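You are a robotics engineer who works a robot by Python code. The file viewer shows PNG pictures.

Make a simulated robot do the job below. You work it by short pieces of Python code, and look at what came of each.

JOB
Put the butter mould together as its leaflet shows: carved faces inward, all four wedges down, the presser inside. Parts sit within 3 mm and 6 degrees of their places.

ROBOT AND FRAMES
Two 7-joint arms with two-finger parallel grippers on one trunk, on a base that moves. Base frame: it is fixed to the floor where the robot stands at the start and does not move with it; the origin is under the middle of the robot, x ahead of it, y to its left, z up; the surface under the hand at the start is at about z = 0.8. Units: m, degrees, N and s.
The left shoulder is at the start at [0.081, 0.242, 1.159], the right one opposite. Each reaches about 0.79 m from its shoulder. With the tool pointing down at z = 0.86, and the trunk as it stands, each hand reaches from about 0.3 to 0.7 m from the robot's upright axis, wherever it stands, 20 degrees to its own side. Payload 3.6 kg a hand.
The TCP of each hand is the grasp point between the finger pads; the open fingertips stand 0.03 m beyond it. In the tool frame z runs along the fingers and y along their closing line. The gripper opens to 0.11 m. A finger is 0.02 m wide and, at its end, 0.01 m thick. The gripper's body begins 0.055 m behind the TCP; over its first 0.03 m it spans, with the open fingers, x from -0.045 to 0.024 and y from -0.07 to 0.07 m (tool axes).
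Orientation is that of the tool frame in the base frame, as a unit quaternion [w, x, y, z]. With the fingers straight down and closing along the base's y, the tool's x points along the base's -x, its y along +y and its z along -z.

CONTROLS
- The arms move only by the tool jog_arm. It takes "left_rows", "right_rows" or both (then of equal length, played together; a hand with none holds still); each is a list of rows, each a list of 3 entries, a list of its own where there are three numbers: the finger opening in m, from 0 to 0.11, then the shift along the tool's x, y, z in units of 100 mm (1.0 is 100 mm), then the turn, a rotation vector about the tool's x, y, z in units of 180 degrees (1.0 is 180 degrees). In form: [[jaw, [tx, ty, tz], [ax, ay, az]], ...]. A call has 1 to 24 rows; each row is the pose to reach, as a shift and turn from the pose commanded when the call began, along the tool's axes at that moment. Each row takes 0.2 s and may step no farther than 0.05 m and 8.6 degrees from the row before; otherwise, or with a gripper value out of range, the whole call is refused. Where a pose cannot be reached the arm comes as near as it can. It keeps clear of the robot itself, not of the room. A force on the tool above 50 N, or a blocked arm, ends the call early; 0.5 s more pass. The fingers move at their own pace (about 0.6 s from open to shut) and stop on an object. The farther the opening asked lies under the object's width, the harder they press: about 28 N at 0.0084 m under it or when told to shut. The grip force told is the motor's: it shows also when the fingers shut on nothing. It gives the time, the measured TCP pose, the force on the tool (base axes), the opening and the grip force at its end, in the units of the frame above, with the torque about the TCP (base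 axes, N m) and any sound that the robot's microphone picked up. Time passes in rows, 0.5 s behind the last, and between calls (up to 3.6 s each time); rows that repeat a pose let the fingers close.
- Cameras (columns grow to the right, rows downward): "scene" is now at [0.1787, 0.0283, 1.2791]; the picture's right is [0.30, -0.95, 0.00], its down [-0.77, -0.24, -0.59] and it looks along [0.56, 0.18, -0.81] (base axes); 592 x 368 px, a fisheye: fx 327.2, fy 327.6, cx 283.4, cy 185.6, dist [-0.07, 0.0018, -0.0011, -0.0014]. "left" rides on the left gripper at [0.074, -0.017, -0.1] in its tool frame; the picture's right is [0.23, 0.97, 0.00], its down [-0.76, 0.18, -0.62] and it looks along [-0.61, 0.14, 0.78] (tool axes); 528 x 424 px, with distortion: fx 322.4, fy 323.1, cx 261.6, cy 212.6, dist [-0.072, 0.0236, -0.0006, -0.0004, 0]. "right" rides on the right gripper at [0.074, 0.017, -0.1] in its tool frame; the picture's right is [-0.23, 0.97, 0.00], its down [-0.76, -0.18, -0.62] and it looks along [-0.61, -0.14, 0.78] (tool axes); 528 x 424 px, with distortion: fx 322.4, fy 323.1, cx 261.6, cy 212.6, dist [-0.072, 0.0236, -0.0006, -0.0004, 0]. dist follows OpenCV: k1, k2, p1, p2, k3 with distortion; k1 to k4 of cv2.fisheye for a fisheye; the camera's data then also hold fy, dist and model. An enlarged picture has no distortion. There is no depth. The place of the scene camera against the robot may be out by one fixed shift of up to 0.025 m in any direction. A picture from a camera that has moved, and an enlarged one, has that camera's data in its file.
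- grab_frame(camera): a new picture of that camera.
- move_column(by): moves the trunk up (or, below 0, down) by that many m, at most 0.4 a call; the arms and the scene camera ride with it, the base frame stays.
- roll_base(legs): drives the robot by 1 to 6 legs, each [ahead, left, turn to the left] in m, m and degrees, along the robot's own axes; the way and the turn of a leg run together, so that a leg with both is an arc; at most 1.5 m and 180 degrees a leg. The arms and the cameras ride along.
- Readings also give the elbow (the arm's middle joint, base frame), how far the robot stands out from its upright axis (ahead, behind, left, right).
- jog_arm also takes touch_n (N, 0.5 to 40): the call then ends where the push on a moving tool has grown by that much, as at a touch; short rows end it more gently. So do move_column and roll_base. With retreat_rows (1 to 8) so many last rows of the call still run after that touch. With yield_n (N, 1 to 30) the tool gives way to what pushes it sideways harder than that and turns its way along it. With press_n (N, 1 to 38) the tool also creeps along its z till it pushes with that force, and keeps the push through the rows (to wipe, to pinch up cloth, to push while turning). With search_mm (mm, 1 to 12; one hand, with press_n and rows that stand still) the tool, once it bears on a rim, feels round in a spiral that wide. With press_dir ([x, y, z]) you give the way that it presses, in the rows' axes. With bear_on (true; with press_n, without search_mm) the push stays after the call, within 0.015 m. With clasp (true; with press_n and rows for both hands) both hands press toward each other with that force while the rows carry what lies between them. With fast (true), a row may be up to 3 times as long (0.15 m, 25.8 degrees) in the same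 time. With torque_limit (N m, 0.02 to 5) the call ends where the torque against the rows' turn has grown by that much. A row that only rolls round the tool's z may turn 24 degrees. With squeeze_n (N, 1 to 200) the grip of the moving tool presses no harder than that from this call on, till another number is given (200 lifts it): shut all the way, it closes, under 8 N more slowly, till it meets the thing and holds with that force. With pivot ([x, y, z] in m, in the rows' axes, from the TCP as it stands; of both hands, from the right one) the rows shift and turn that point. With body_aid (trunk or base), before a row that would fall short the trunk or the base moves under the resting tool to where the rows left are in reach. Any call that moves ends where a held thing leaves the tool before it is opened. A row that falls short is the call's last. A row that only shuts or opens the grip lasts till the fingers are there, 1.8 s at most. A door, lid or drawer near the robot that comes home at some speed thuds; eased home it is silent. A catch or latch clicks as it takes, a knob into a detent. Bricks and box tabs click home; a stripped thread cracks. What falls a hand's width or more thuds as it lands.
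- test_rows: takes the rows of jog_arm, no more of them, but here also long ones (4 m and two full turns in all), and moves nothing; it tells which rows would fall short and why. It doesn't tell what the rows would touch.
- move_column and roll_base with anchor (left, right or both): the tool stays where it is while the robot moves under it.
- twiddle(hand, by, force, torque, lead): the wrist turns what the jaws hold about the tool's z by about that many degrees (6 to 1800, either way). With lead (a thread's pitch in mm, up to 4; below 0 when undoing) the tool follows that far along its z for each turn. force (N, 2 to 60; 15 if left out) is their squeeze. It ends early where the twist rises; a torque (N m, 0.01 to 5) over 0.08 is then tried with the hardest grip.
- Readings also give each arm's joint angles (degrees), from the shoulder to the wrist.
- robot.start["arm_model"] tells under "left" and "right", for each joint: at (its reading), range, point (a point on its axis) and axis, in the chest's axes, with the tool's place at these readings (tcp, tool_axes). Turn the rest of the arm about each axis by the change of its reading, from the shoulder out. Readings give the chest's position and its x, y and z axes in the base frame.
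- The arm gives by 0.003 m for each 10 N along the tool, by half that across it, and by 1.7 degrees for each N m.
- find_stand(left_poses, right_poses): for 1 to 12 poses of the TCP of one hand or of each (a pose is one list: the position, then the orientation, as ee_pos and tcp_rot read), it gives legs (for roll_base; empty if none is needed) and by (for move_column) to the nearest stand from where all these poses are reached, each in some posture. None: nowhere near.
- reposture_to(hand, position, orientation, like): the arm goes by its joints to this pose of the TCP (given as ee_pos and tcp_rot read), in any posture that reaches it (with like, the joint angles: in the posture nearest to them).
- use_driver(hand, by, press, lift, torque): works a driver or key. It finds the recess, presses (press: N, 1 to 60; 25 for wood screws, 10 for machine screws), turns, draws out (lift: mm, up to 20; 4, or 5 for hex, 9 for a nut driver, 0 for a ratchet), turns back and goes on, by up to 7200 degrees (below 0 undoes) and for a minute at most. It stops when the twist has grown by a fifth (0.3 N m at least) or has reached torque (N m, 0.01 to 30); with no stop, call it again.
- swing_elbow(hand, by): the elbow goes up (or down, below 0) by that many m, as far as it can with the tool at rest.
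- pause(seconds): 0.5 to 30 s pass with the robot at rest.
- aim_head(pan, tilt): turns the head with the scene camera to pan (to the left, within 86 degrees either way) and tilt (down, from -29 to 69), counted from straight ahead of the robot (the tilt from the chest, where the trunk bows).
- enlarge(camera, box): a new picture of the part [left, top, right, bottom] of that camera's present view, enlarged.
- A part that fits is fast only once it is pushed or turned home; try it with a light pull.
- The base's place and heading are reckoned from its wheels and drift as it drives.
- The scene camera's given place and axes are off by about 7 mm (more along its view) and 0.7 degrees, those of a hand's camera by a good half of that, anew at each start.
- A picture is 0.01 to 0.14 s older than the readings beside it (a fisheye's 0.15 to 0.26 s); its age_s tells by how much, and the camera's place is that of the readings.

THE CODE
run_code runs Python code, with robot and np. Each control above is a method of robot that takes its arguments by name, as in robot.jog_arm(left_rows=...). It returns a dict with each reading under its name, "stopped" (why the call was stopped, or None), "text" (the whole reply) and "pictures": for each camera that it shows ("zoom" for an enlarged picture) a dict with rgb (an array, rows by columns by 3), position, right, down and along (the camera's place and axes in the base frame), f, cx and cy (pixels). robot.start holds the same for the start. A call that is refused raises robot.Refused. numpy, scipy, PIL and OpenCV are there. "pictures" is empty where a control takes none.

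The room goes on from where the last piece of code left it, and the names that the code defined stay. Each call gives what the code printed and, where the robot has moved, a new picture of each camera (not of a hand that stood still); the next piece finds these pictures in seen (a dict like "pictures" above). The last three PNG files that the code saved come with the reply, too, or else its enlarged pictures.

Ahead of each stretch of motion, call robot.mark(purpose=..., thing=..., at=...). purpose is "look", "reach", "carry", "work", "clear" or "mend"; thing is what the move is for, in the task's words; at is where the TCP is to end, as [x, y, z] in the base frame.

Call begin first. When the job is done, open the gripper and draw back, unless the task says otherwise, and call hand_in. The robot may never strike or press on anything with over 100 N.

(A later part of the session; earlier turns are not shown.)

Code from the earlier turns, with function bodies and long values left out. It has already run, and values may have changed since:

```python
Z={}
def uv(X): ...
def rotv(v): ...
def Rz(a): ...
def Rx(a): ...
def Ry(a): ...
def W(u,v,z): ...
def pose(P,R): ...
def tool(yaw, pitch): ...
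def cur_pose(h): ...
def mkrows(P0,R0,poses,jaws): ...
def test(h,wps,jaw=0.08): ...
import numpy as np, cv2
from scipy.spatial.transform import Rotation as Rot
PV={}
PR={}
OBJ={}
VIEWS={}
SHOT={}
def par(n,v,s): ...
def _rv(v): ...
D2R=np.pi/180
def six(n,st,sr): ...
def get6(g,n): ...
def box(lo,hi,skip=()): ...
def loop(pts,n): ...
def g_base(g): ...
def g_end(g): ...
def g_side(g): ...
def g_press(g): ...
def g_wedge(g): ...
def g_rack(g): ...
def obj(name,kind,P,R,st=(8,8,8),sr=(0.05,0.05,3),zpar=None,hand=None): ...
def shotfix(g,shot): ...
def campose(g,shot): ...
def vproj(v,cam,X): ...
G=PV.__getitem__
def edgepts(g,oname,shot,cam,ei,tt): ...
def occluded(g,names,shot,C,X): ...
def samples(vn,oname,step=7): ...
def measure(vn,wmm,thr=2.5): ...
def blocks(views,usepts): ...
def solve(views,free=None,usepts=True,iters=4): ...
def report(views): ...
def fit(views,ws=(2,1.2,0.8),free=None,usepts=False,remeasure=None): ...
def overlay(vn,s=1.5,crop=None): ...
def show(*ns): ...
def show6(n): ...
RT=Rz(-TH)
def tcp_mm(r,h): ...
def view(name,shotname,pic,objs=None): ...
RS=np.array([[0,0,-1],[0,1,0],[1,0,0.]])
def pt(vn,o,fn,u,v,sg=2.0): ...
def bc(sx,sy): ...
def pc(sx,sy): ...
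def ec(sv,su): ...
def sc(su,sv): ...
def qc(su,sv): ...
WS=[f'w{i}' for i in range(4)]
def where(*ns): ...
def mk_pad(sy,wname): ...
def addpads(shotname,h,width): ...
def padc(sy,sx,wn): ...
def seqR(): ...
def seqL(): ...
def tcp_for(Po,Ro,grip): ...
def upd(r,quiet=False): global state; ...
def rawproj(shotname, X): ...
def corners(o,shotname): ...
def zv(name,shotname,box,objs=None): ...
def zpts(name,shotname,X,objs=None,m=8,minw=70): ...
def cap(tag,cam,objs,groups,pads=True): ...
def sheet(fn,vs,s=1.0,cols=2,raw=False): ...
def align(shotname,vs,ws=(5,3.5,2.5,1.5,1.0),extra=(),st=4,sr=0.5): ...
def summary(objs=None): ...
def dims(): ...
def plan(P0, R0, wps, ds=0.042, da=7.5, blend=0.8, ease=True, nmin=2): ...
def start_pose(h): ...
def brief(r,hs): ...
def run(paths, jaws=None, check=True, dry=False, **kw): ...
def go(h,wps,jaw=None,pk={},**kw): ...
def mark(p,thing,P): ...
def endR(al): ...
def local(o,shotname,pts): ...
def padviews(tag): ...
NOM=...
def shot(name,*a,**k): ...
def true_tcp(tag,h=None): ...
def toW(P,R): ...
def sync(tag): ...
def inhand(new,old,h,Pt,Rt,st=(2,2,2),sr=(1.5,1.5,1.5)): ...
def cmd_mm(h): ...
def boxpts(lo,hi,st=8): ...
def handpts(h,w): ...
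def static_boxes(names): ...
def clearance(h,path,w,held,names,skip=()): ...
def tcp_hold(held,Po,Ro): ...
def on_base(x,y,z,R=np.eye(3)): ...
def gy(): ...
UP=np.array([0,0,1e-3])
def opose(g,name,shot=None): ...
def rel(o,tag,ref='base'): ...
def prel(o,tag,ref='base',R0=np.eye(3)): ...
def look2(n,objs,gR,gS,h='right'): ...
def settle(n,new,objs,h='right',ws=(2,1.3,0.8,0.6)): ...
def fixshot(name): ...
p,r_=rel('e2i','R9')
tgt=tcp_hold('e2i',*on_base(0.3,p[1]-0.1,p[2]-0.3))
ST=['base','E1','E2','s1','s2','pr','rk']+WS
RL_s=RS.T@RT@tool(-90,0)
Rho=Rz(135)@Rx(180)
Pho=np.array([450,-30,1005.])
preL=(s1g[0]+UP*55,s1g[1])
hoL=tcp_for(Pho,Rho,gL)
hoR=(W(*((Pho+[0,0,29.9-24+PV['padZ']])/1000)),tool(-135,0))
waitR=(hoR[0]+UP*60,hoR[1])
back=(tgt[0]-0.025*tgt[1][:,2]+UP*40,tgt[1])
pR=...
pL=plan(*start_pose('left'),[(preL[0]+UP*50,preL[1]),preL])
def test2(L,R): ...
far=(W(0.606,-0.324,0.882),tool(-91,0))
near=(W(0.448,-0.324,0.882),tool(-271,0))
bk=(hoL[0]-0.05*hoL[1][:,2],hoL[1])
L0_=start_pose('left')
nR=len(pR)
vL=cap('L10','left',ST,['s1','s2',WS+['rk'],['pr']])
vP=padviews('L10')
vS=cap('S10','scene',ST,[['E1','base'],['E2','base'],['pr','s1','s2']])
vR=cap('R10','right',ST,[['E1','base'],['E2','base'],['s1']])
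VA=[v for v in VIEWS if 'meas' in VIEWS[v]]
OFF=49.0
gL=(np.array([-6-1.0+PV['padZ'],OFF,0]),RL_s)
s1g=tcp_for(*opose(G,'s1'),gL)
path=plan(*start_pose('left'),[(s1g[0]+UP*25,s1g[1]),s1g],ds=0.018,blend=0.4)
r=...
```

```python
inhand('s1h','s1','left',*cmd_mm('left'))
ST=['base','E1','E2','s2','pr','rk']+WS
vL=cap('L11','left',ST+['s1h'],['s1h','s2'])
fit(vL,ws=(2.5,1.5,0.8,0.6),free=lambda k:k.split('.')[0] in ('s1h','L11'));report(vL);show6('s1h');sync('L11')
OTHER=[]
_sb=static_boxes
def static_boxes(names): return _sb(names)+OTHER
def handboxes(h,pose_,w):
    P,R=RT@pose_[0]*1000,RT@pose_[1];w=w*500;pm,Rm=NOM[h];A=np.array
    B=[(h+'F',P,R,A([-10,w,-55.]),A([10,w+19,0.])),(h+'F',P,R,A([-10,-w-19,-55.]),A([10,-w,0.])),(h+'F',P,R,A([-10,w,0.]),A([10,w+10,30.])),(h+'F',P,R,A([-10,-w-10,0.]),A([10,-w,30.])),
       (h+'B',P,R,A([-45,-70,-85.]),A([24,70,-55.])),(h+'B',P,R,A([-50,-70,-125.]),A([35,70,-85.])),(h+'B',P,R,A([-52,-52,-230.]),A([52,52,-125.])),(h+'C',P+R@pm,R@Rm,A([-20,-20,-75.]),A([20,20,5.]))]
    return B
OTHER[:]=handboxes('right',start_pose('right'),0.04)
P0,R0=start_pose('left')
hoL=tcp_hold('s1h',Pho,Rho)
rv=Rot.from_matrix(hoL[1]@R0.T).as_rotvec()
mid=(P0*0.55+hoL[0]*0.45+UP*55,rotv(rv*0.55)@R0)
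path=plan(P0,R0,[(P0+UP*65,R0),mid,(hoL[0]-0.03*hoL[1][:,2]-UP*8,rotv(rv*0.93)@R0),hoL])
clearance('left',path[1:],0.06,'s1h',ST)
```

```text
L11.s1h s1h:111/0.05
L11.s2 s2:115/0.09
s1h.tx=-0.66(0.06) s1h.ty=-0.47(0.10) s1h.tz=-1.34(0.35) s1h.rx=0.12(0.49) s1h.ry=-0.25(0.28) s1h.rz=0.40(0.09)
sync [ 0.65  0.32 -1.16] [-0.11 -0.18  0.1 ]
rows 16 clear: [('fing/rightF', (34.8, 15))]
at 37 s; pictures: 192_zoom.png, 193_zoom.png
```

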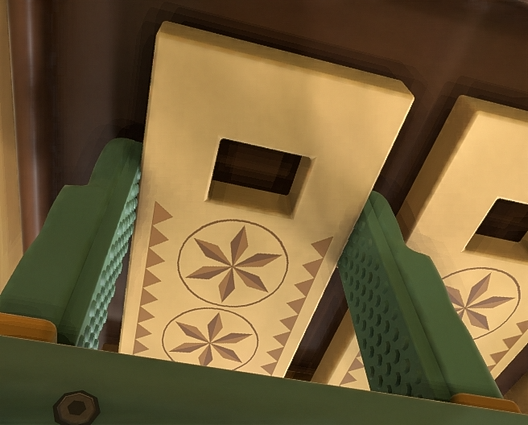

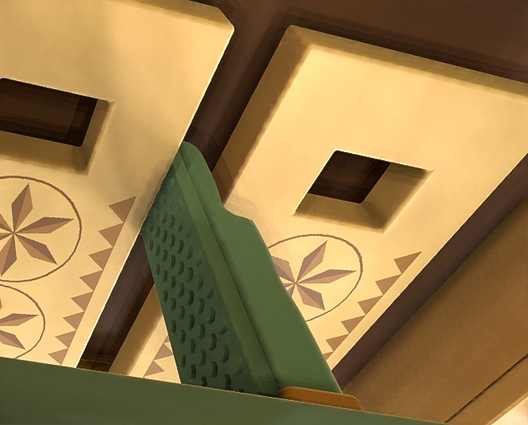

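```python
mark('carry','first side board',hoL[0])
r=run({'left':path})
inhand('s1g','s1h','left',np.zeros(3),np.eye(3),st=(0.7,0.3,0.7),sr=(0.5,1.5,0.5))
def look3(n,objs,gL_,gR,gS):
    vL=cap(f'L{n}','left',objs,gL_);vR=cap(f'R{n}','right',objs,[]);vS=cap(f'S{n}','scene',objs,[])
    for t in 'LRS': SHOT[f'{t}{n}']['link']={'left':f'L{n}','right':f'R{n}'}
    def zs(tag,groups): return [v for v in (zpts(tag+'.'+g[0],tag,np.vstack([corners(o,tag) for o in g]),g) for g in groups) if v]
    return vL,zs(f'R{n}',gR),zs(f'S{n}',gS)
vL,vR,vS=look3(12,ST+['s1g'],[['s1g']],[['s1g'],['E1','base']],[['s1g'],['base','E1','E2']])
fit(vL+vR+vS,ws=(3,2,1.3,0.8),free=lambda k:k.split('.')[0] in ('s1g','L12','R12','S12'));report(vL+vR+vS);show6('s1g');show6('L12');show6('R12')
P,R=opose(G,'s1g','L12');print(P,Rot.from_matrix(R@Rho.T).as_rotvec()/D2R)
sheet('a.png',[vL[0],vR[0],vS[0]],0.9,3)
```

```text
left t 40.5 uvz [ 469.6   19.4 1005.9] F(uvz) [ 0.2  0.6 -0.9] T [ 0.03 -0.03  0.03] w 0.0592 grip 27.8 q [25.6, 28.8, -41.4, 131.0, 16.6, -36.5, -54.6]
  > left joints allow a turn about the tool's z of: [250.0, -130.0]
  off aim mm [-0.2  -0.91  0.82] deg [-0.04 -0.21 -0.03]
L12.s1g s1g:109/0.16
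R12.s1g s1g:71/0.26
R12.E1 E1:131/0.14 base:129/0.25
S12.s1g s1g:167/0.12
S12.base base:203/0.15 E1:198/0.11 E2:170/0.13
s1g.tx=-0.03(0.07) s1g.ty=-0.05(0.09) s1g.tz=0.47(0.21) s1g.rx=0.19(0.18) s1g.ry=0.50(0.13) s1g.rz=0.06(0.08)
L12.tx=-1.55(0.17) L12.ty=1.10(0.18) L12.tz=-1.29(0.19) L12.rx=-0.04(0.12) L12.ry=0.09(0.12) L12.rz=0.17(0.13)
R12.tx=-0.70(0.24) R12.ty=1.72(0.19) R12.tz=-1.04(0.26) R12.rx=-0.12(0.04) R12.ry=-0.16(0.05) R12.rz=-0.06(0.03)
[ 447.8205  -30.1629 1005.2477] [0.0066 0.0879 0.6349]
at 40 s; pictures: scene, left, a.png
```

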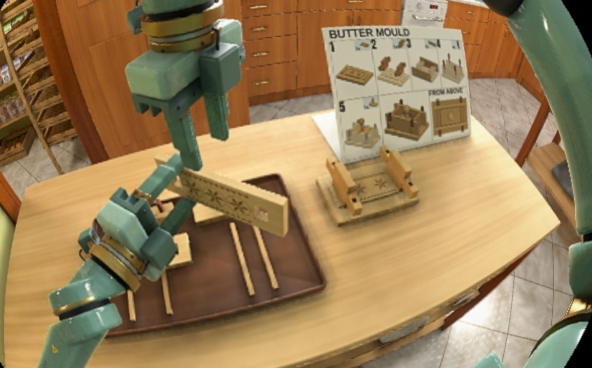

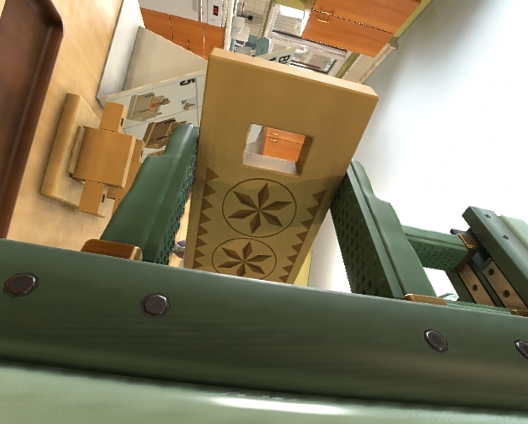

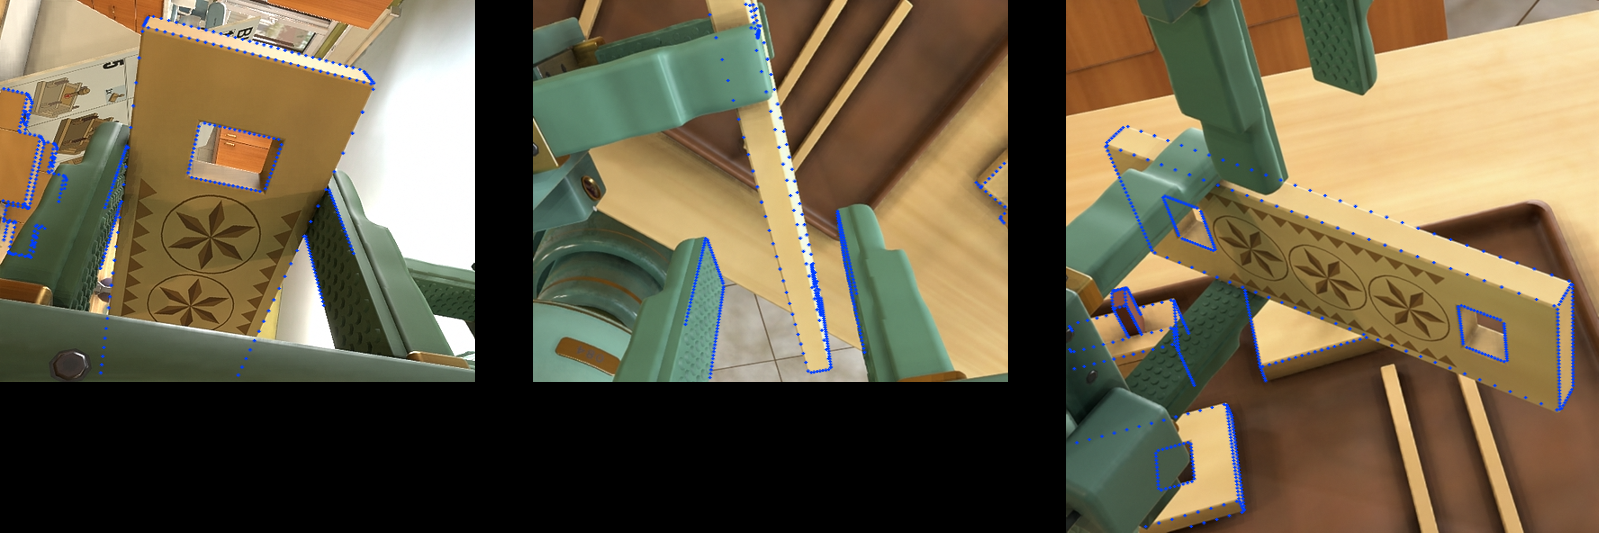

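```python
def gsolve(new,ws=(0.6,)):
    VA=[v for v in VIEWS if 'meas' in VIEWS[v]];solve(VA,usepts=False,iters=3);fit(VA,ws=ws,remeasure=new)
gsolve(vL+vR+vS);report(vL+vR+vS);show6('L12');show6('R12');show6('R10')
sync('R12');sync('L12')
P,R=opose(G,'s1g','L12')
RR_s=Rho.T@RT@tool(-135,0);gR=(np.array([0,0,-(29.9-24+PV['padZ'])]),RR_s)
hoR=tcp_for(P,R,gR);print(uv(hoR[0]))
path=plan(*start_pose('right'),[(hoR[0]+UP*30,hoR[1]),hoR],ds=0.022,blend=0.4)
mark('reach','first side board',hoR[0])
n=len(path)
r=run({'right':path+[hoR]*2},{'right':list(np.linspace(0.04,0.026,n))+[0.026,0.0]})
print('left F',uv(r['left_contact_force']),r['left_ft_torque'])
```

```text
L12.s1g s1g:109/0.13
R12.s1g s1g:68/0.24
R12.E1 E1:131/0.14 base:132/0.23
S12.s1g s1g:164/0.12
S12.base base:201/0.16 E1:197/0.09 E2:170/0.12
L12.tx=-1.15(0.25) L12.ty=0.60(0.26) L12.tz=-0.96(0.25) L12.rx=-0.02(0.12) L12.ry=0.10(0.12) L12.rz=0.15(0.13)
R12.tx=-0.49(0.28) R12.ty=1.36(0.24) R12.tz=-0.93(0.28) R12.rx=-0.09(0.05) R12.ry=-0.16(0.06) R12.rz=-0.08(0.05)
R10.tx=-0.15(0.27) R10.ty=0.12(0.22) R10.tz=-0.43(0.20) R10.rx=0.07(0.05) R10.ry=-0.06(0.06) R10.rz=-0.03(0.04)
sync [ 0.01  0.63 -0.54] [-0.14 -0.1   0.  ]
sync [-2.23 -0.26  0.48] [-0.16 -0.01  0.12]
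[ 0.4481 -0.0305  1.0408]
right t 42.4 uvz [ 449.4  -29.5 1043. ] F(uvz) [0.3 0.4 0.4] T [-0.01  0.03 -0.17] w 0.0117 grip 28.1 q [121.8, 16.3, -101.8, 99.1, -99.4, 97.9, 3.3]
  > right joints allow a turn about the tool's z of: [170.0, -170.0]
  off aim mm [1.37 1.05 2.19] deg [ 0.39  0.45 -0.4 ]
left F [ 0.9742  0.4253 -0.8   ] [0.06, 0.0, 0.15]
at 42 s; pictures: scene, right
```

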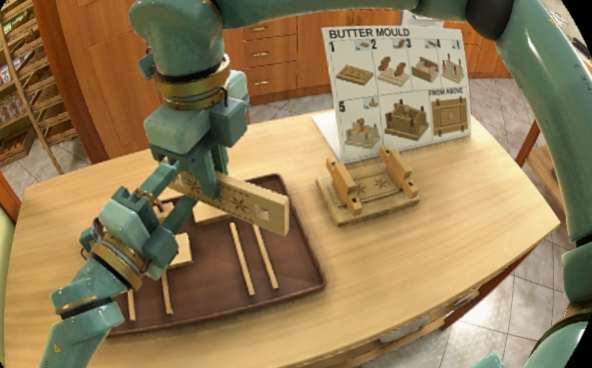

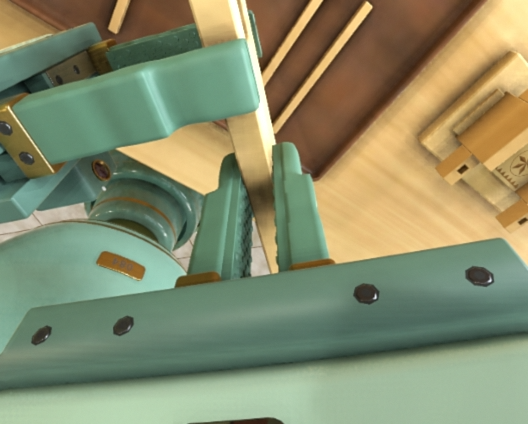

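```python
P0,R0=start_pose('left');bk=(P0-0.05*R0[:,2],R0)
mark('clear','first side board',bk[0])
pth=plan(P0,R0,[bk],ds=0.025)
r=run({'left':[(P0,R0)]+pth},{'left':[0.08]*(len(pth)+1)})
Pt,Rt=cmd_mm('right');P,R=opose(G,'s1g','L12');R=R@Rx(180)
obj('s1r','side',Rt.T@(P-Pt),Rt.T@R,st=(2,0.3,2),sr=(0.4,1.5,0.4),hand='right')
OBJ['s1r']['P'][1]=0
vL,vR,vS=look3(13,ST+['s1r'],[['s1r'],['E1','base','E2']],[['s1r'],['E1','base']],[['s1r'],['base','E1','E2']])
fit(vL+vR+vS,ws=(3,2,1.3,0.8),free=lambda k:k.split('.')[0] in ('s1r','L13','R13','S13'));gsolve(vL+vR+vS);report(vL+vR+vS);show6('s1r');show6('L13');show6('R13')
print(opose(G,'s1r'))
sheet('a.png',[vL[0],vL[1],vR[0],vS[0]],1.0,2)
```

```text
left t 43.9 uvz [ 433.6   54.5 1006. ] F(uvz) [ 0.  -0.2 -0.3] T [ 0.01 -0.01 -0.02] w 0.0804 grip 0.0 q [18.0, 37.0, -37.2, 139.3, 15.9, -34.4, -52.9]
  > left joints allow a turn about the tool's z of: [240.0, -170.0]
  off aim mm [ 1.62 -0.75  0.65] deg [ 0.37  0.11 -0.09]
L13.s1r s1r:125/0.15
L13.E1 E1:73/0.13 base:98/0.20
R13.s1r s1r:33/0.19
R13.E1 E1:84/0.14 base:100/0.20
S13.s1r s1r:196/0.14
S13.base base:205/0.16 E1:195/0.08 E2:170/0.14
s1r.tx=-1.37(0.30) s1r.ty=-0.00(0.09) s1r.tz=0.86(0.38) s1r.rx=-0.39(0.12) s1r.ry=0.19(0.09) s1r.rz=-0.01(0.07)
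L13.tx=-0.89(0.26) L13.ty=0.33(0.25) L13.tz=0.61(0.28) L13.rx=0.15(0.07) L13.ry=-0.01(0.06) L13.rz=-0.01(0.08)
R13.tx=0.10(0.27) R13.ty=-0.53(0.25) R13.tz=-0.10(0.32) R13.rx=0.07(0.06) R13.ry=0.06(0.06) R13.rz=-0.09(0.05)
(array([-1.3682, -0.0003, 36.068 ]), array([[-0.0002, -1.    , -0.0034],
       [-1.    ,  0.0003, -0.0067],
       [ 0.0067,  0.0034, -1.    ]]))
at 44 s; pictures: scene, left, a.png
```

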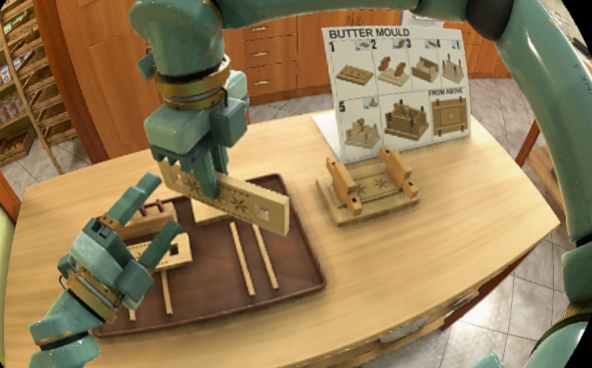

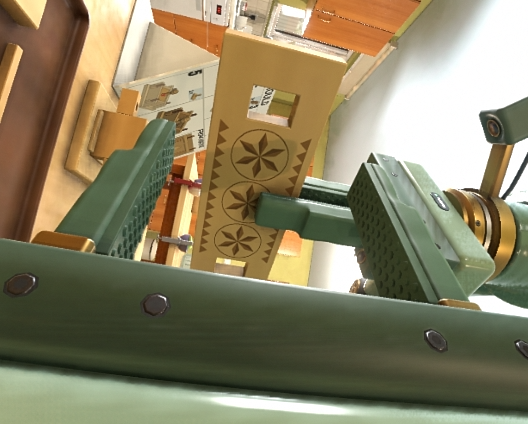

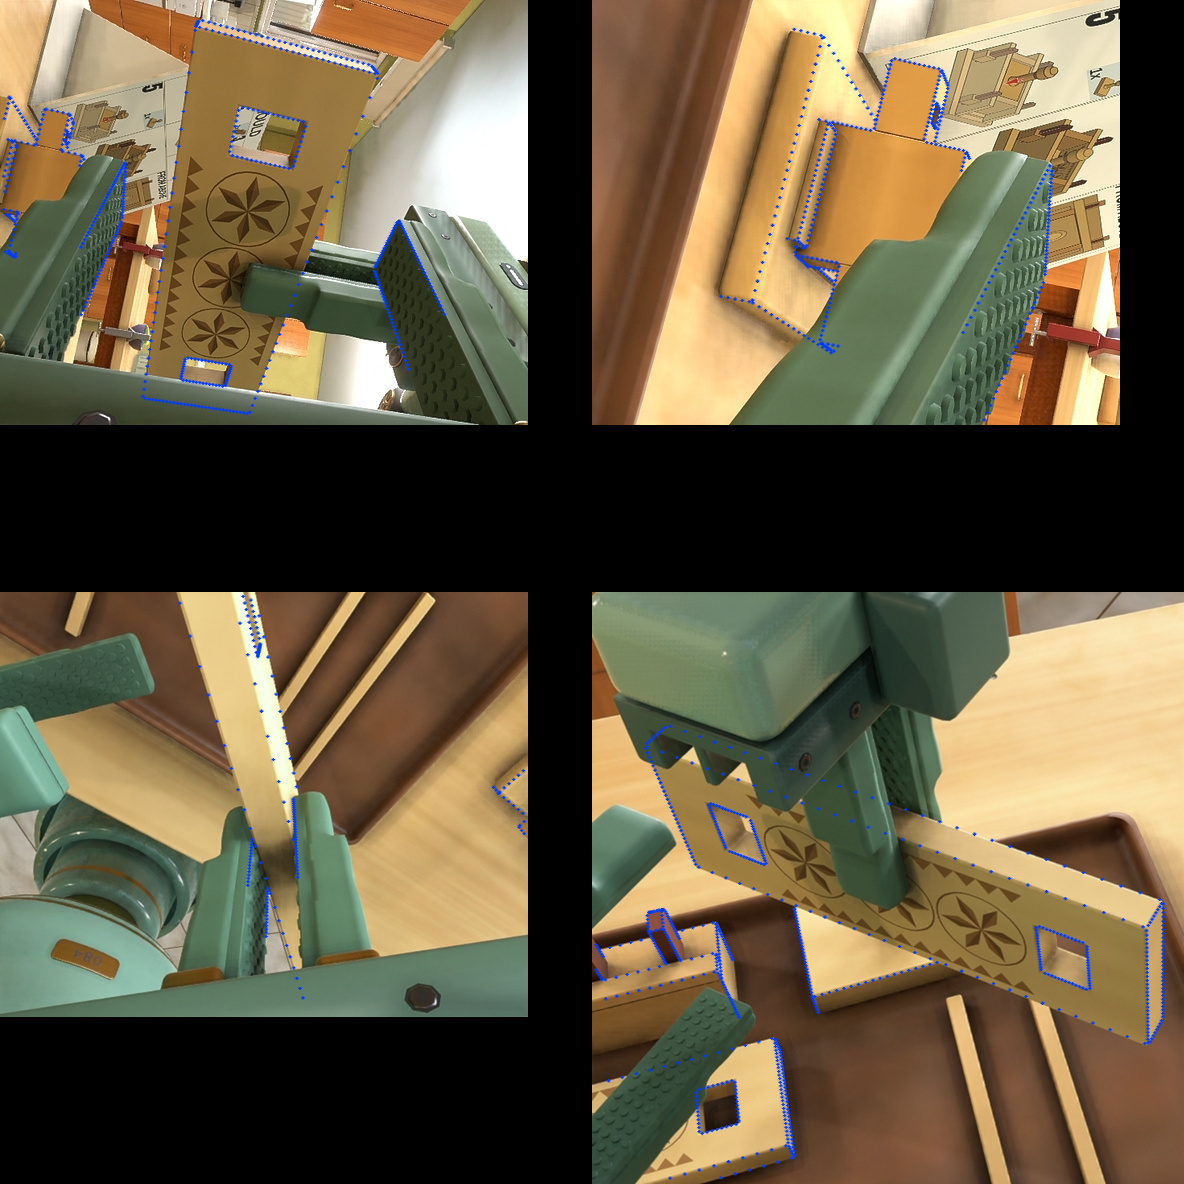

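```python
def vray(vn,u,v):
    V=VIEWS[vn];P,R,k=campose(G,V['shot']);d=R@np.array([(u-V['cx'])/(V['f']*k),(v-V['cy'])/(V['f']*k),1]);return P,d/np.linalg.norm(d)
def vonz(vn,u,v,z): P,d=vray(vn,u,v);return P+d*(z-P[2])/d[2]
def vtri(obs):
    A=np.zeros((3,3));b=np.zeros(3)
    for o in obs: P,d=vray(*o);M=np.eye(3)-np.outer(d,d);A+=M;b+=M@P
    X=np.linalg.solve(A,b);return X,[round(float(np.linalg.norm(np.cross(X-vray(*o)[0],vray(*o)[1]))),2) for o in obs]
view('leaf1','S1',Z['L1']);view('leaf0','S0',Z['lf'])
a=vonz('leaf1',20,577,802);b=vonz('leaf1',456,475,802);print(a,b)
hh=(b-a)/np.linalg.norm(b-a);n=np.cross(vray('leaf1',456,475)[1],vray('leaf1',478,93)[1]);d=np.cross(n,hh);d/=np.linalg.norm(d);print(d*np.sign(d[2]))
print(vtri([('sb',160,147),('rb',385,339),('L13.E1',862-592,52)]))
VIEWS.pop('leaf1');VIEWS.pop('leaf0')
sync('R13');sync('L13')
OTHER[:]=handboxes('left',start_pose('left'),0.08)
def far_pose(held,x,y=0.2,z=31.4): return tcp_hold(held,*on_base(x,y,z,Rz(180)))
pre=far_pose('s1r',79.5);P0,R0=start_pose('right')
path=plan(P0,R0,[(P0+W(0.02,-0.05,0),R0),(pre[0]+UP*100+W(-0.004,0,0),pre[1]),pre])
clearance('right',path,0.012,'s1r',ST)
```

```text
[ 619.4914 -308.5658  802.    ] [ 604.9421 -730.0238  802.    ]
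[ 0.5011 -0.0173  0.8652]
(array([ 618.9581, -307.5877,  802.4886]), [1.07, 0.66, 0.47])
sync [ 1.18 -0.53  1.64] [ 0.34  0.5  -0.29]
sync [1.01 0.34 1.04] [ 0.37  0.18 -0.21]
rows 12 clear: [('held/E2', (4.1, 10)), ('held/E1', (4.8, 9)), ('held/leaflet', (9.1, 11)), ('body/leaflet', (13.1, 11)), ('held/base', (13.9, 11)), ('held/table', (15.0, 11)), ('fing/leaflet', (18.6, 11))]
at 44 s; pictures: none, as the robot has not moved
```

```python
_sb2=_sb
def static_boxes(names):
    B=_sb2(names);B[-1]=('leaflet',np.array([618.5,-308,802]),Rz(-2)@Ry(30),np.array([0,-425,0.]),np.array([60,3,330.]));return B+OTHER
pre=far_pose('s1r',81.0,z=32)
path=plan(P0,R0,[(P0+W(0.02,-0.05,0),R0),(pre[0]+UP*105+W(0.002,0,0),pre[1]),(pre[0]+UP*45+W(0.002,0,0),pre[1])],ease=True)[:-2]
path+=[(pre[0]+UP*z,pre[1]) for z in (45,24,10,3,0)]
print([np.round(uv(p[0])*1000) for p in path])
clearance('right',path,0.012,'s1r',ST)
mark('carry','first side board',far_pose('s1r',38)[0])
r=run({'right':path})
def mould_views(n,held,side,objs,extra=[]):
    vL,vR,vS=look3(n,objs,[],[],[]);out=[]
    x=side*72
    for t in 'LRS':
        tag=f'{t}{n}'
        for nm,pts in (('l',[[x-25,45,0],[x+25,95,60],[x-25,95,60],[x+25,45,0],[0,63,60]]),('r',[[x-25,-45,0],[x+25,-95,60],[x-25,-95,60],[x+25,-45,0],[0,-63,60]])):
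            if t=='L' and nm=='r': continue
            v=zpts(f'{tag}.{nm}',tag,local('base',tag,pts),[o for o in objs if o in (held,'E1','E2','base','F','N')],m=3)
            if v: out.append(v)
    return out
inhand('s1a','s1r','right',np.zeros(3),np.eye(3),st=(0.5,0.1,0.5),sr=(0.15,0.3,0.1))
vs=mould_views(14,'s1a',1,ST+['s1a'])
def settle3(n,vs,objs,ws=(2.5,1.5,1.0,0.7)): fit(vs,ws=ws,free=lambda k:k.split('.')[0] in objs+[f'{t}{n}' for t in 'LRS'])
settle3(14,vs,['s1a']);report(vs);show6('R14');show6('s1a');prel('s1a','R14',R0=Rz(180))
sheet('a.png',vs[:3],0.95,3);sheet('b.png',vs[3:],1.2,2)
```

```text
[array([ 456.,  -49., 1042.]), array([ 472.,  -83., 1040.]), array([ 490., -116., 1035.]), array([ 508., -149., 1027.]), array([ 527., -181., 1020.]), array([ 545., -214., 1013.]), array([ 564., -246., 1006.]), array([ 583., -278.,  999.]), array([ 600., -309.,  990.]), array([ 609., -324.,  966.]), array([ 608., -326.,  928.]), array([ 608., -326.,  907.]), array([ 608., -326.,  893.]), array([ 608., -326.,  886.]), array([ 608., -326.,  883.])]
rows 15 clear: [('held/E2', (6.2, 11)), ('held/E1', (7.0, 14)), ('held/leaflet', (11.0, 14)), ('body/leaflet', (15.0, 14)), ('held/base', (15.4, 14)), ('held/table', (15.6, 14)), ('fing/leaflet', (20.3, 14))]
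right t 47.4 uvz [ 608.1 -325.9  882.3] F(uvz) [-0.6  0.2  0.9] T [ 0.01 -0.03  0.03] w 0.0116 grip 28.4 q [104.2, 35.6, -116.5, 62.7, -99.6, 84.0, -89.1]
  > right joints allow a turn about the tool's z of: [260.0, -80.0]
  off aim mm [-0.24  0.22 -0.86] deg [-0.08 -0.02  0.27]
L14.l base:76/0.20 E1:101/0.14 s1a:112/0.11
R14.l base:104/0.10 E1:178/0.14 s1a:53/0.19
R14.r base:24/0.07 E2:28/0.04 s1a:6/0.13
S14.l base:98/0.14 E1:210/0.08 s1a:130/0.11
S14.r base:61/0.11 E1:33/0.04 E2:213/0.15 s1a:85/0.09
R14.tx=0.12(0.05) R14.ty=-0.62(0.04) R14.tz=-0.17(0.10) R14.rx=0.16(0.04) R14.ry=-0.07(0.04) R14.rz=-0.05(0.02)
s1a.tx=0.51(0.07) s1a.ty=-0.00(0.04) s1a.tz=-0.64(0.11) s1a.rx=0.04(0.07) s1a.ry=-0.12(0.06) s1a.rz=0.05(0.04)
s1a in base [81.75  0.32 32.08] deg [-0.03 -0.08  0.14]
at 47 s; pictures: scene, right, a.png, b.png
```

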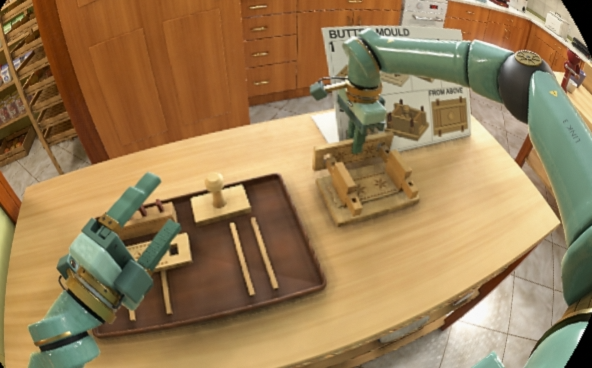

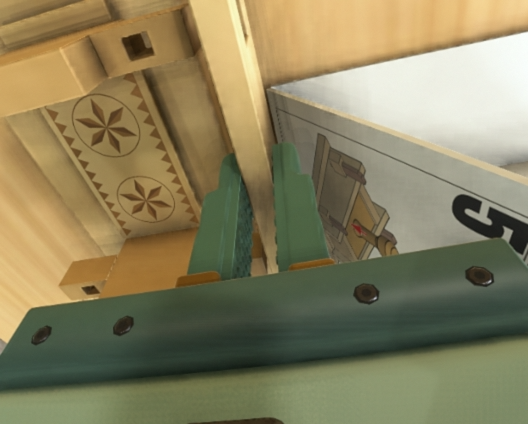

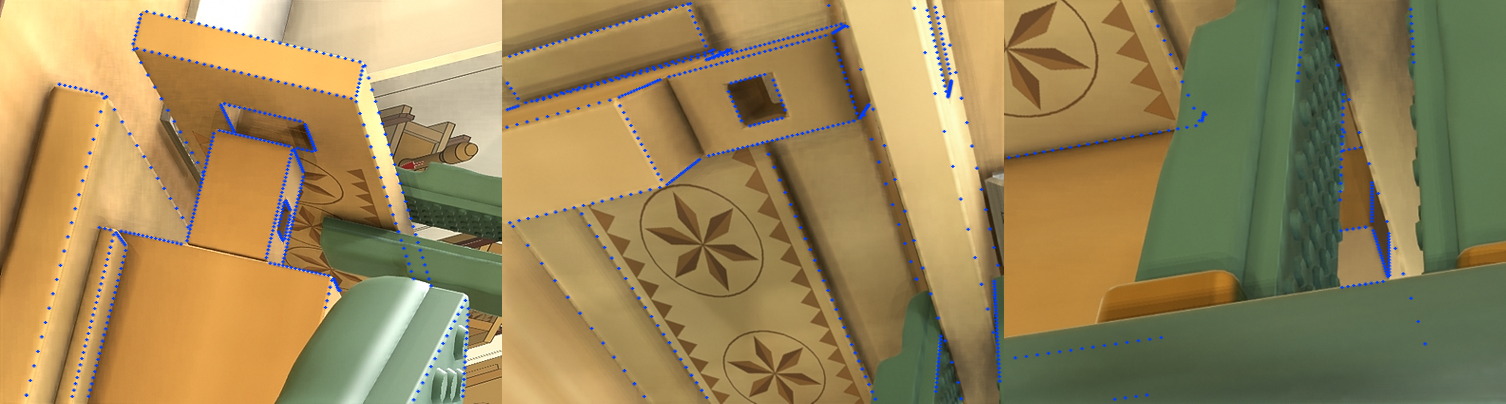

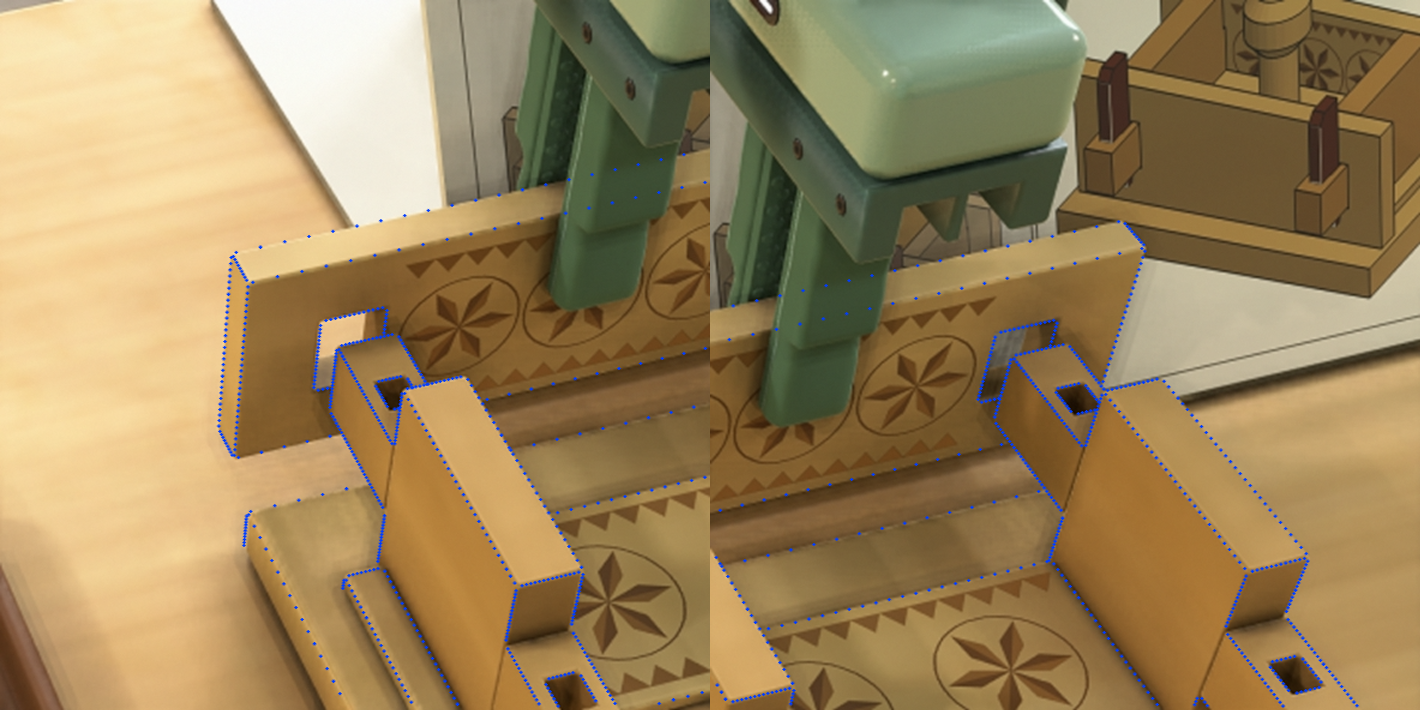

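```python
gsolve(vs)
def tips(held,tag,side,ends=('E1','E2')):
    for e in ends:
        p,r=rel(e,tag,held);t=p+r@np.array([side*PV['eTip'],0,0]);s=p+r@np.array([side*PV['eL']/2,0,0])
        print(e,'tip in board: gap %.2f  along %.2f  up %.2f | shoulder gap %.2f along %.2f'%(t[0]-6,t[1]-np.sign(t[1])*PV['mC'],t[2],s[0]-6,s[1]-np.sign(s[1])*PV['mC']))
report(vs);prel('s1a','R14',R0=Rz(180));prel('E1','R14');prel('E2','R14');tips('s1a','R14',1);show('mC','mW','mH','eT','tH','zE')
sync('R14')
```

```text
L14.l base:76/0.20 E1:102/0.13 s1a:112/0.11
R14.l base:95/0.07 E1:169/0.12 s1a:51/0.17
R14.r base:24/0.06 E2:30/0.04 s1a:6/0.13
S14.l base:90/0.10 E1:204/0.07 s1a:130/0.12
S14.r base:61/0.11 E1:29/0.04 E2:205/0.14 s1a:88/0.11
s1a in base [81.75  0.3  32.05] deg [-0.03 -0.09  0.13]
E1 in base [ 0.42 63.39 31.12] deg [-0.    0.03 -0.41]
E2 in base [  1.21 -62.47  31.12] deg [-0.02  0.03 -0.18]
E1 tip in board: gap 7.39  along 0.29  up -0.91 | shoulder gap 43.52 along -0.05
E2 tip in board: gap 6.90  along 0.01  up -0.99 | shoulder gap 43.03 along -0.19
mC=62.94(0.04) mW=17.47(0.03) mH=23.69(0.04) eT=15.72(0.03) tH=21.98(0.03) zE=846.17(0.16)
sync [ 0.67 -0.33 -0.5 ] [ 0.08 -0.12  0.17]
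at 47 s; pictures: none, as the robot has not moved
```

```python
path=[far_pose('s1a',x,0.2,31.45) for x in (80,78,76,74,72.3,71)]
r=run({'right':path},touch_n=3.0)
def endsnow(sfx):
    out=[]
    for e in ('E1','E2'):
        prev=CURE[e];P,R=opose(G,prev);P[2]=0;obj(e+sfx,'end',P,R,st=(3,0.5,0),sr=(0.02,0.02,0.4),zpar=lambda g:g('zE'));CURE[e]=e+sfx;out.append(e+sfx)
    return out
CURE={'E1':'E1','E2':'E2'}
def mould_views(n,side,objs,mo,cams='LRS'):
    look3(n,objs,[],[],[]);out=[];x=side*60
    for t in cams:
        tag=f'{t}{n}'
        for nm,s in (('l',1),('r',-1)):
            if t=='L' and nm=='r': continue
            v=zpts(f'{tag}.{nm}',tag,local('base',tag,[[x-30,s*45,0],[x+25,s*95,60],[x-30,s*95,60],[x+25,s*45,0],[0,s*63,60]]),mo,m=3)
            if v: out.append(v)
    return out
REST=['s2','pr','rk']+WS
es=endsnow('b');inhand('s1b','s1a','right',np.zeros(3),np.eye(3),st=(0.2,0.05,0.2),sr=(0.1,0.2,0.1));mo=['base','s1b']+es
vs=mould_views(15,1,mo+REST,mo);settle3(15,vs,['s1b']+es);report(vs);prel('s1b','R15',R0=Rz(180))
for e in es: prel(e,'R15')
tips('s1b','R15',1,es)
sheet('b.png',[vs[0],vs[3],vs[4]],0.9,3,raw=True)
```

```text
right t 49.4 uvz [ 598.  -324.2  881.7] F(uvz) [ 0.8 -0.2  1. ] T [-0.02  0.03  0.01] w 0.0116 grip 27.9 q [105.0, 37.5, -116.7, 66.9, -100.6, 83.4, -86.7]
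  > right joints allow a turn about the tool's z of: [260.0, -80.0]
  off aim mm [-0.37  1.97 -0.36] deg [-0.13 -0.09  0.23]
L15.l base:85/0.19 s1b:114/0.09 E1b:85/0.11
R15.l base:93/0.17 s1b:55/0.19 E1b:140/0.15
R15.r base:14/0.05 s1b:6/0.10 E2b:17/0.03
S15.l base:118/0.21 s1b:124/0.13 E1b:221/0.10
S15.r base:65/0.13 s1b:76/0.14 E1b:24/0.04 E2b:222/0.15
s1b in base [71.78  0.54 32.06] deg [-0.04 -0.1   0.18]
E1b in base [ 0.3  63.51 31.12] deg [-0.01  0.03 -0.27]
E2b in base [ -0.3  -62.58  31.12] deg [-0.02  0.03 -0.11]
E1b tip in board: gap -2.50  along 0.28  up -0.93 | shoulder gap 33.63 along -0.01
E2b tip in board: gap -1.50  along 0.30  up -1.02 | shoulder gap 34.63 along 0.11
at 49 s; pictures: scene, right, b.png
```

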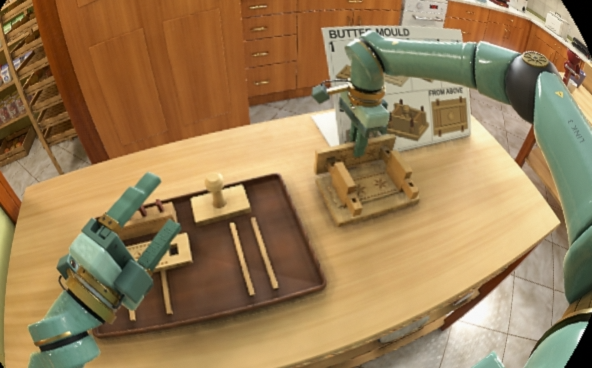

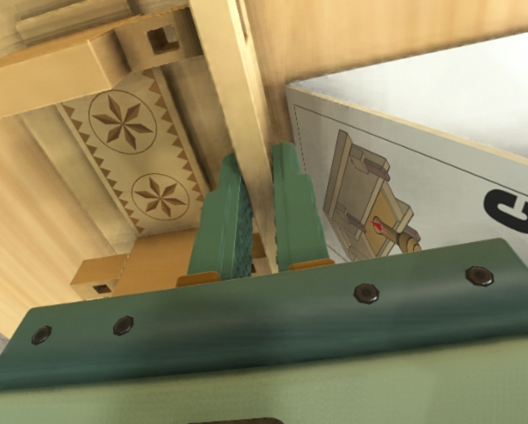

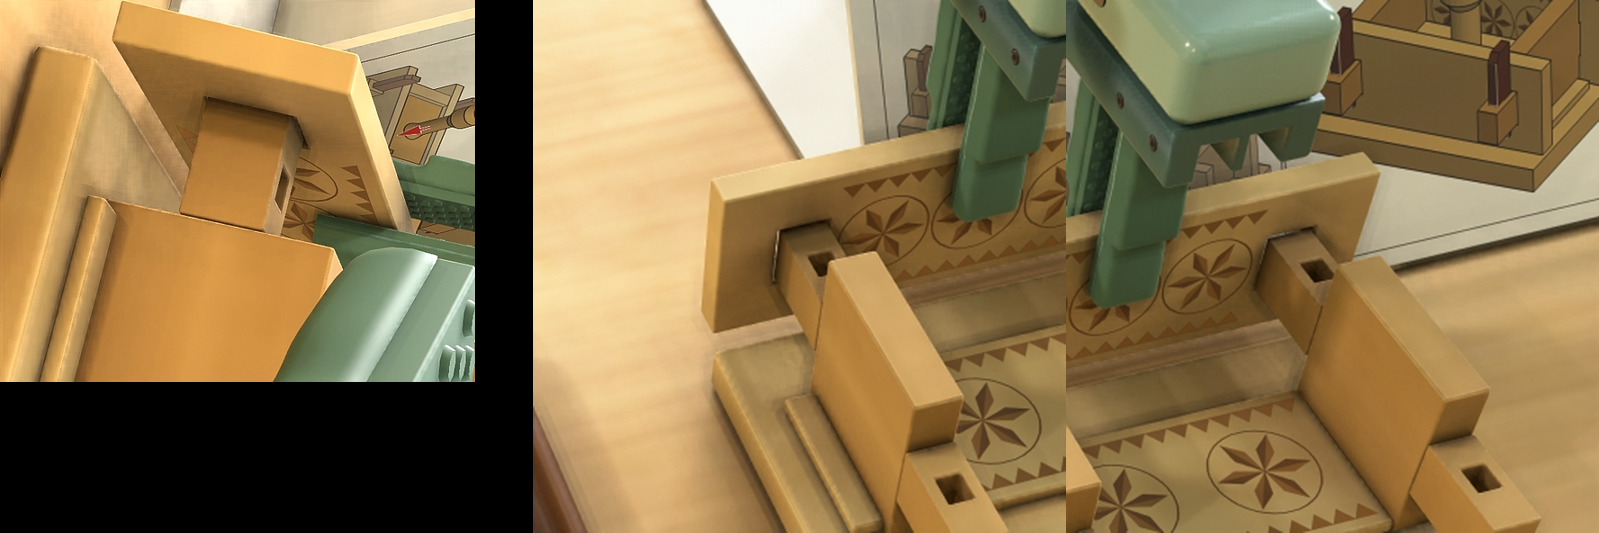

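```python
sync('R15')
path=[far_pose('s1b',x,0.25,31.35) for x in (71.8,71,69,67.3,66)]
r=run({'right':path},touch_n=3.0)
es=endsnow('c');inhand('s1c','s1b','right',np.zeros(3),np.eye(3),st=(0.2,0.05,0.2),sr=(0.1,0.2,0.1));mo=['base','s1c']+es
vs=mould_views(16,1,mo+REST,mo);settle3(16,vs,['s1c']+es);report(vs);prel('s1c','R16',R0=Rz(180))
for e in es: prel(e,'R16')
tips('s1c','R16',1,es)
sheet('b.png',[vs[0],vs[3],vs[4]],0.9,3,raw=True)
```

```text
sync [0.72 0.54 0.57] [-0.09 -0.12  0.21]
right t 50.8 uvz [ 593.8 -324.7  882.8] F(uvz) [ 0.3  0.1 -0.1] T [ 0.02 -0.04  0.02] w 0.0116 grip 28.1 q [105.3, 38.5, -116.8, 69.0, -101.1, 83.1, -84.9]
  > right joints allow a turn about the tool's z of: [260.0, -80.0]
  off aim mm [0.46 0.95 0.88] deg [-0.18 -0.14 -0.21]
L16.l base:80/0.19 s1c:116/0.11 E1c:78/0.12
R16.l base:92/0.11 s1c:57/0.16 E1c:140/0.15
R16.r base:10/0.01 s1c:6/0.08 E2c:20/0.09
S16.l base:119/0.18 s1c:124/0.11 E1c:215/0.09
S16.r base:63/0.06 s1c:75/0.16 E1c:25/0.06 E2c:153/0.18
s1c in base [66.73  1.11 32.01] deg [-0.02 -0.02 -0.19]
E1c in base [ 0.34 63.49 31.12] deg [-0.01  0.03 -0.11]
E2c in base [  0.48 -62.44  31.12] deg [-0.02  0.03 -0.08]
E1c tip in board: gap -7.19  along 0.68  up -0.91 | shoulder gap 28.94 along 0.73
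E2c tip in board: gap -7.74  along 0.70  up -0.96 | shoulder gap 28.38 along 0.77
at 51 s; pictures: scene, right, b.png
```

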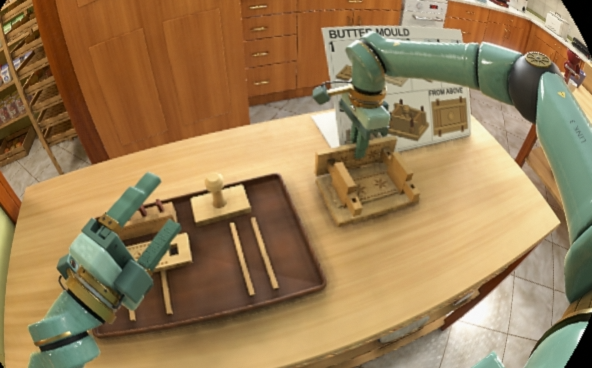

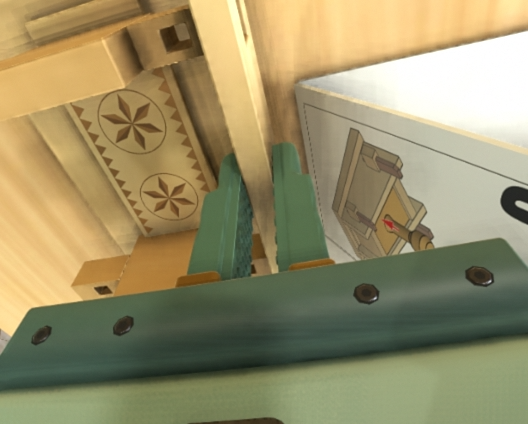

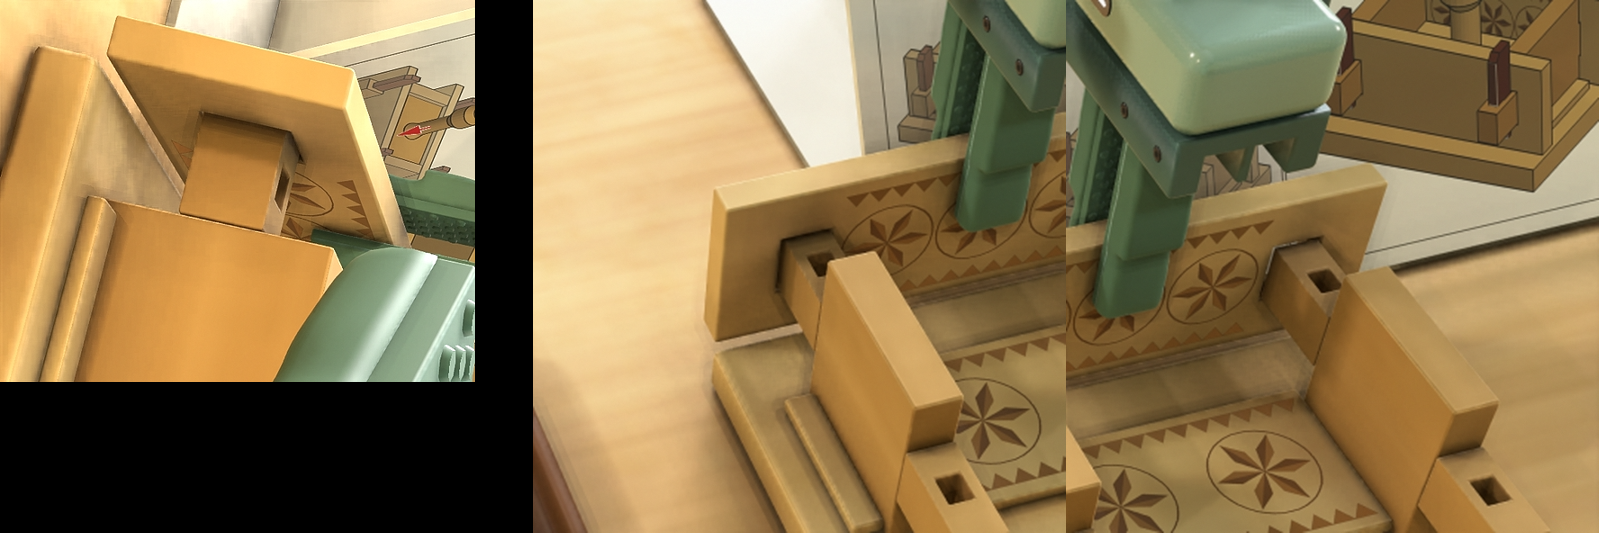

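```python
PV['E2c.tx']=-5;PR['E2c.tx']=(-5,3)
settle3(16,vs,['s1c']+es);report(vs);prel('s1c','R16',R0=Rz(180))
for e in es: prel(e,'R16')
tips('s1c','R16',1,es)
z1=zpts('S16.z1','S16',local('base','S16',[[60,-63,31]]),mo,minw=30);z2=zpts('S16.z2','S16',local('base','S16',[[60,63,31]]),mo,minw=30)
z3=zpts('R16.z1','R16',local('base','R16',[[60,-60,31]]),mo,minw=70);z4=zpts('L16.z1','L16',local('base','L16',[[60,70,31]]),mo,minw=50)
sheet('a.png',[z1,z2],1.3,2,raw=True);sheet('b.png',[z1,z2],1.3,2);sheet('c.png',[z3,z4],1.3,2,raw=True)
```

```text
L16.l base:63/0.29 s1c:116/0.10 E1c:78/0.13
R16.l base:65/0.07 s1c:57/0.14 E1c:126/0.15
R16.r s1c:6/0.06 E2c:17/0.05
S16.l base:92/0.26 s1c:124/0.11 E1c:214/0.09
S16.r base:36/0.13 s1c:79/0.15 E1c:25/0.06 E2c:201/0.15
s1c in base [66.7   1.28 32.04] deg [-0.02 -0.01 -0.16]
E1c in base [ 0.31 63.63 31.12] deg [-0.01  0.03 -0.12]
E2c in base [ -5.61 -62.32  31.12] deg [-0.03  0.03 -0.1 ]
E1c tip in board: gap -7.23  along 0.73  up -0.93 | shoulder gap 28.90 along 0.76
E2c tip in board: gap -1.66  along 0.79  up -0.98 | shoulder gap 34.47 along 0.83
at 51 s; pictures: a.png, b.png, c.png
```

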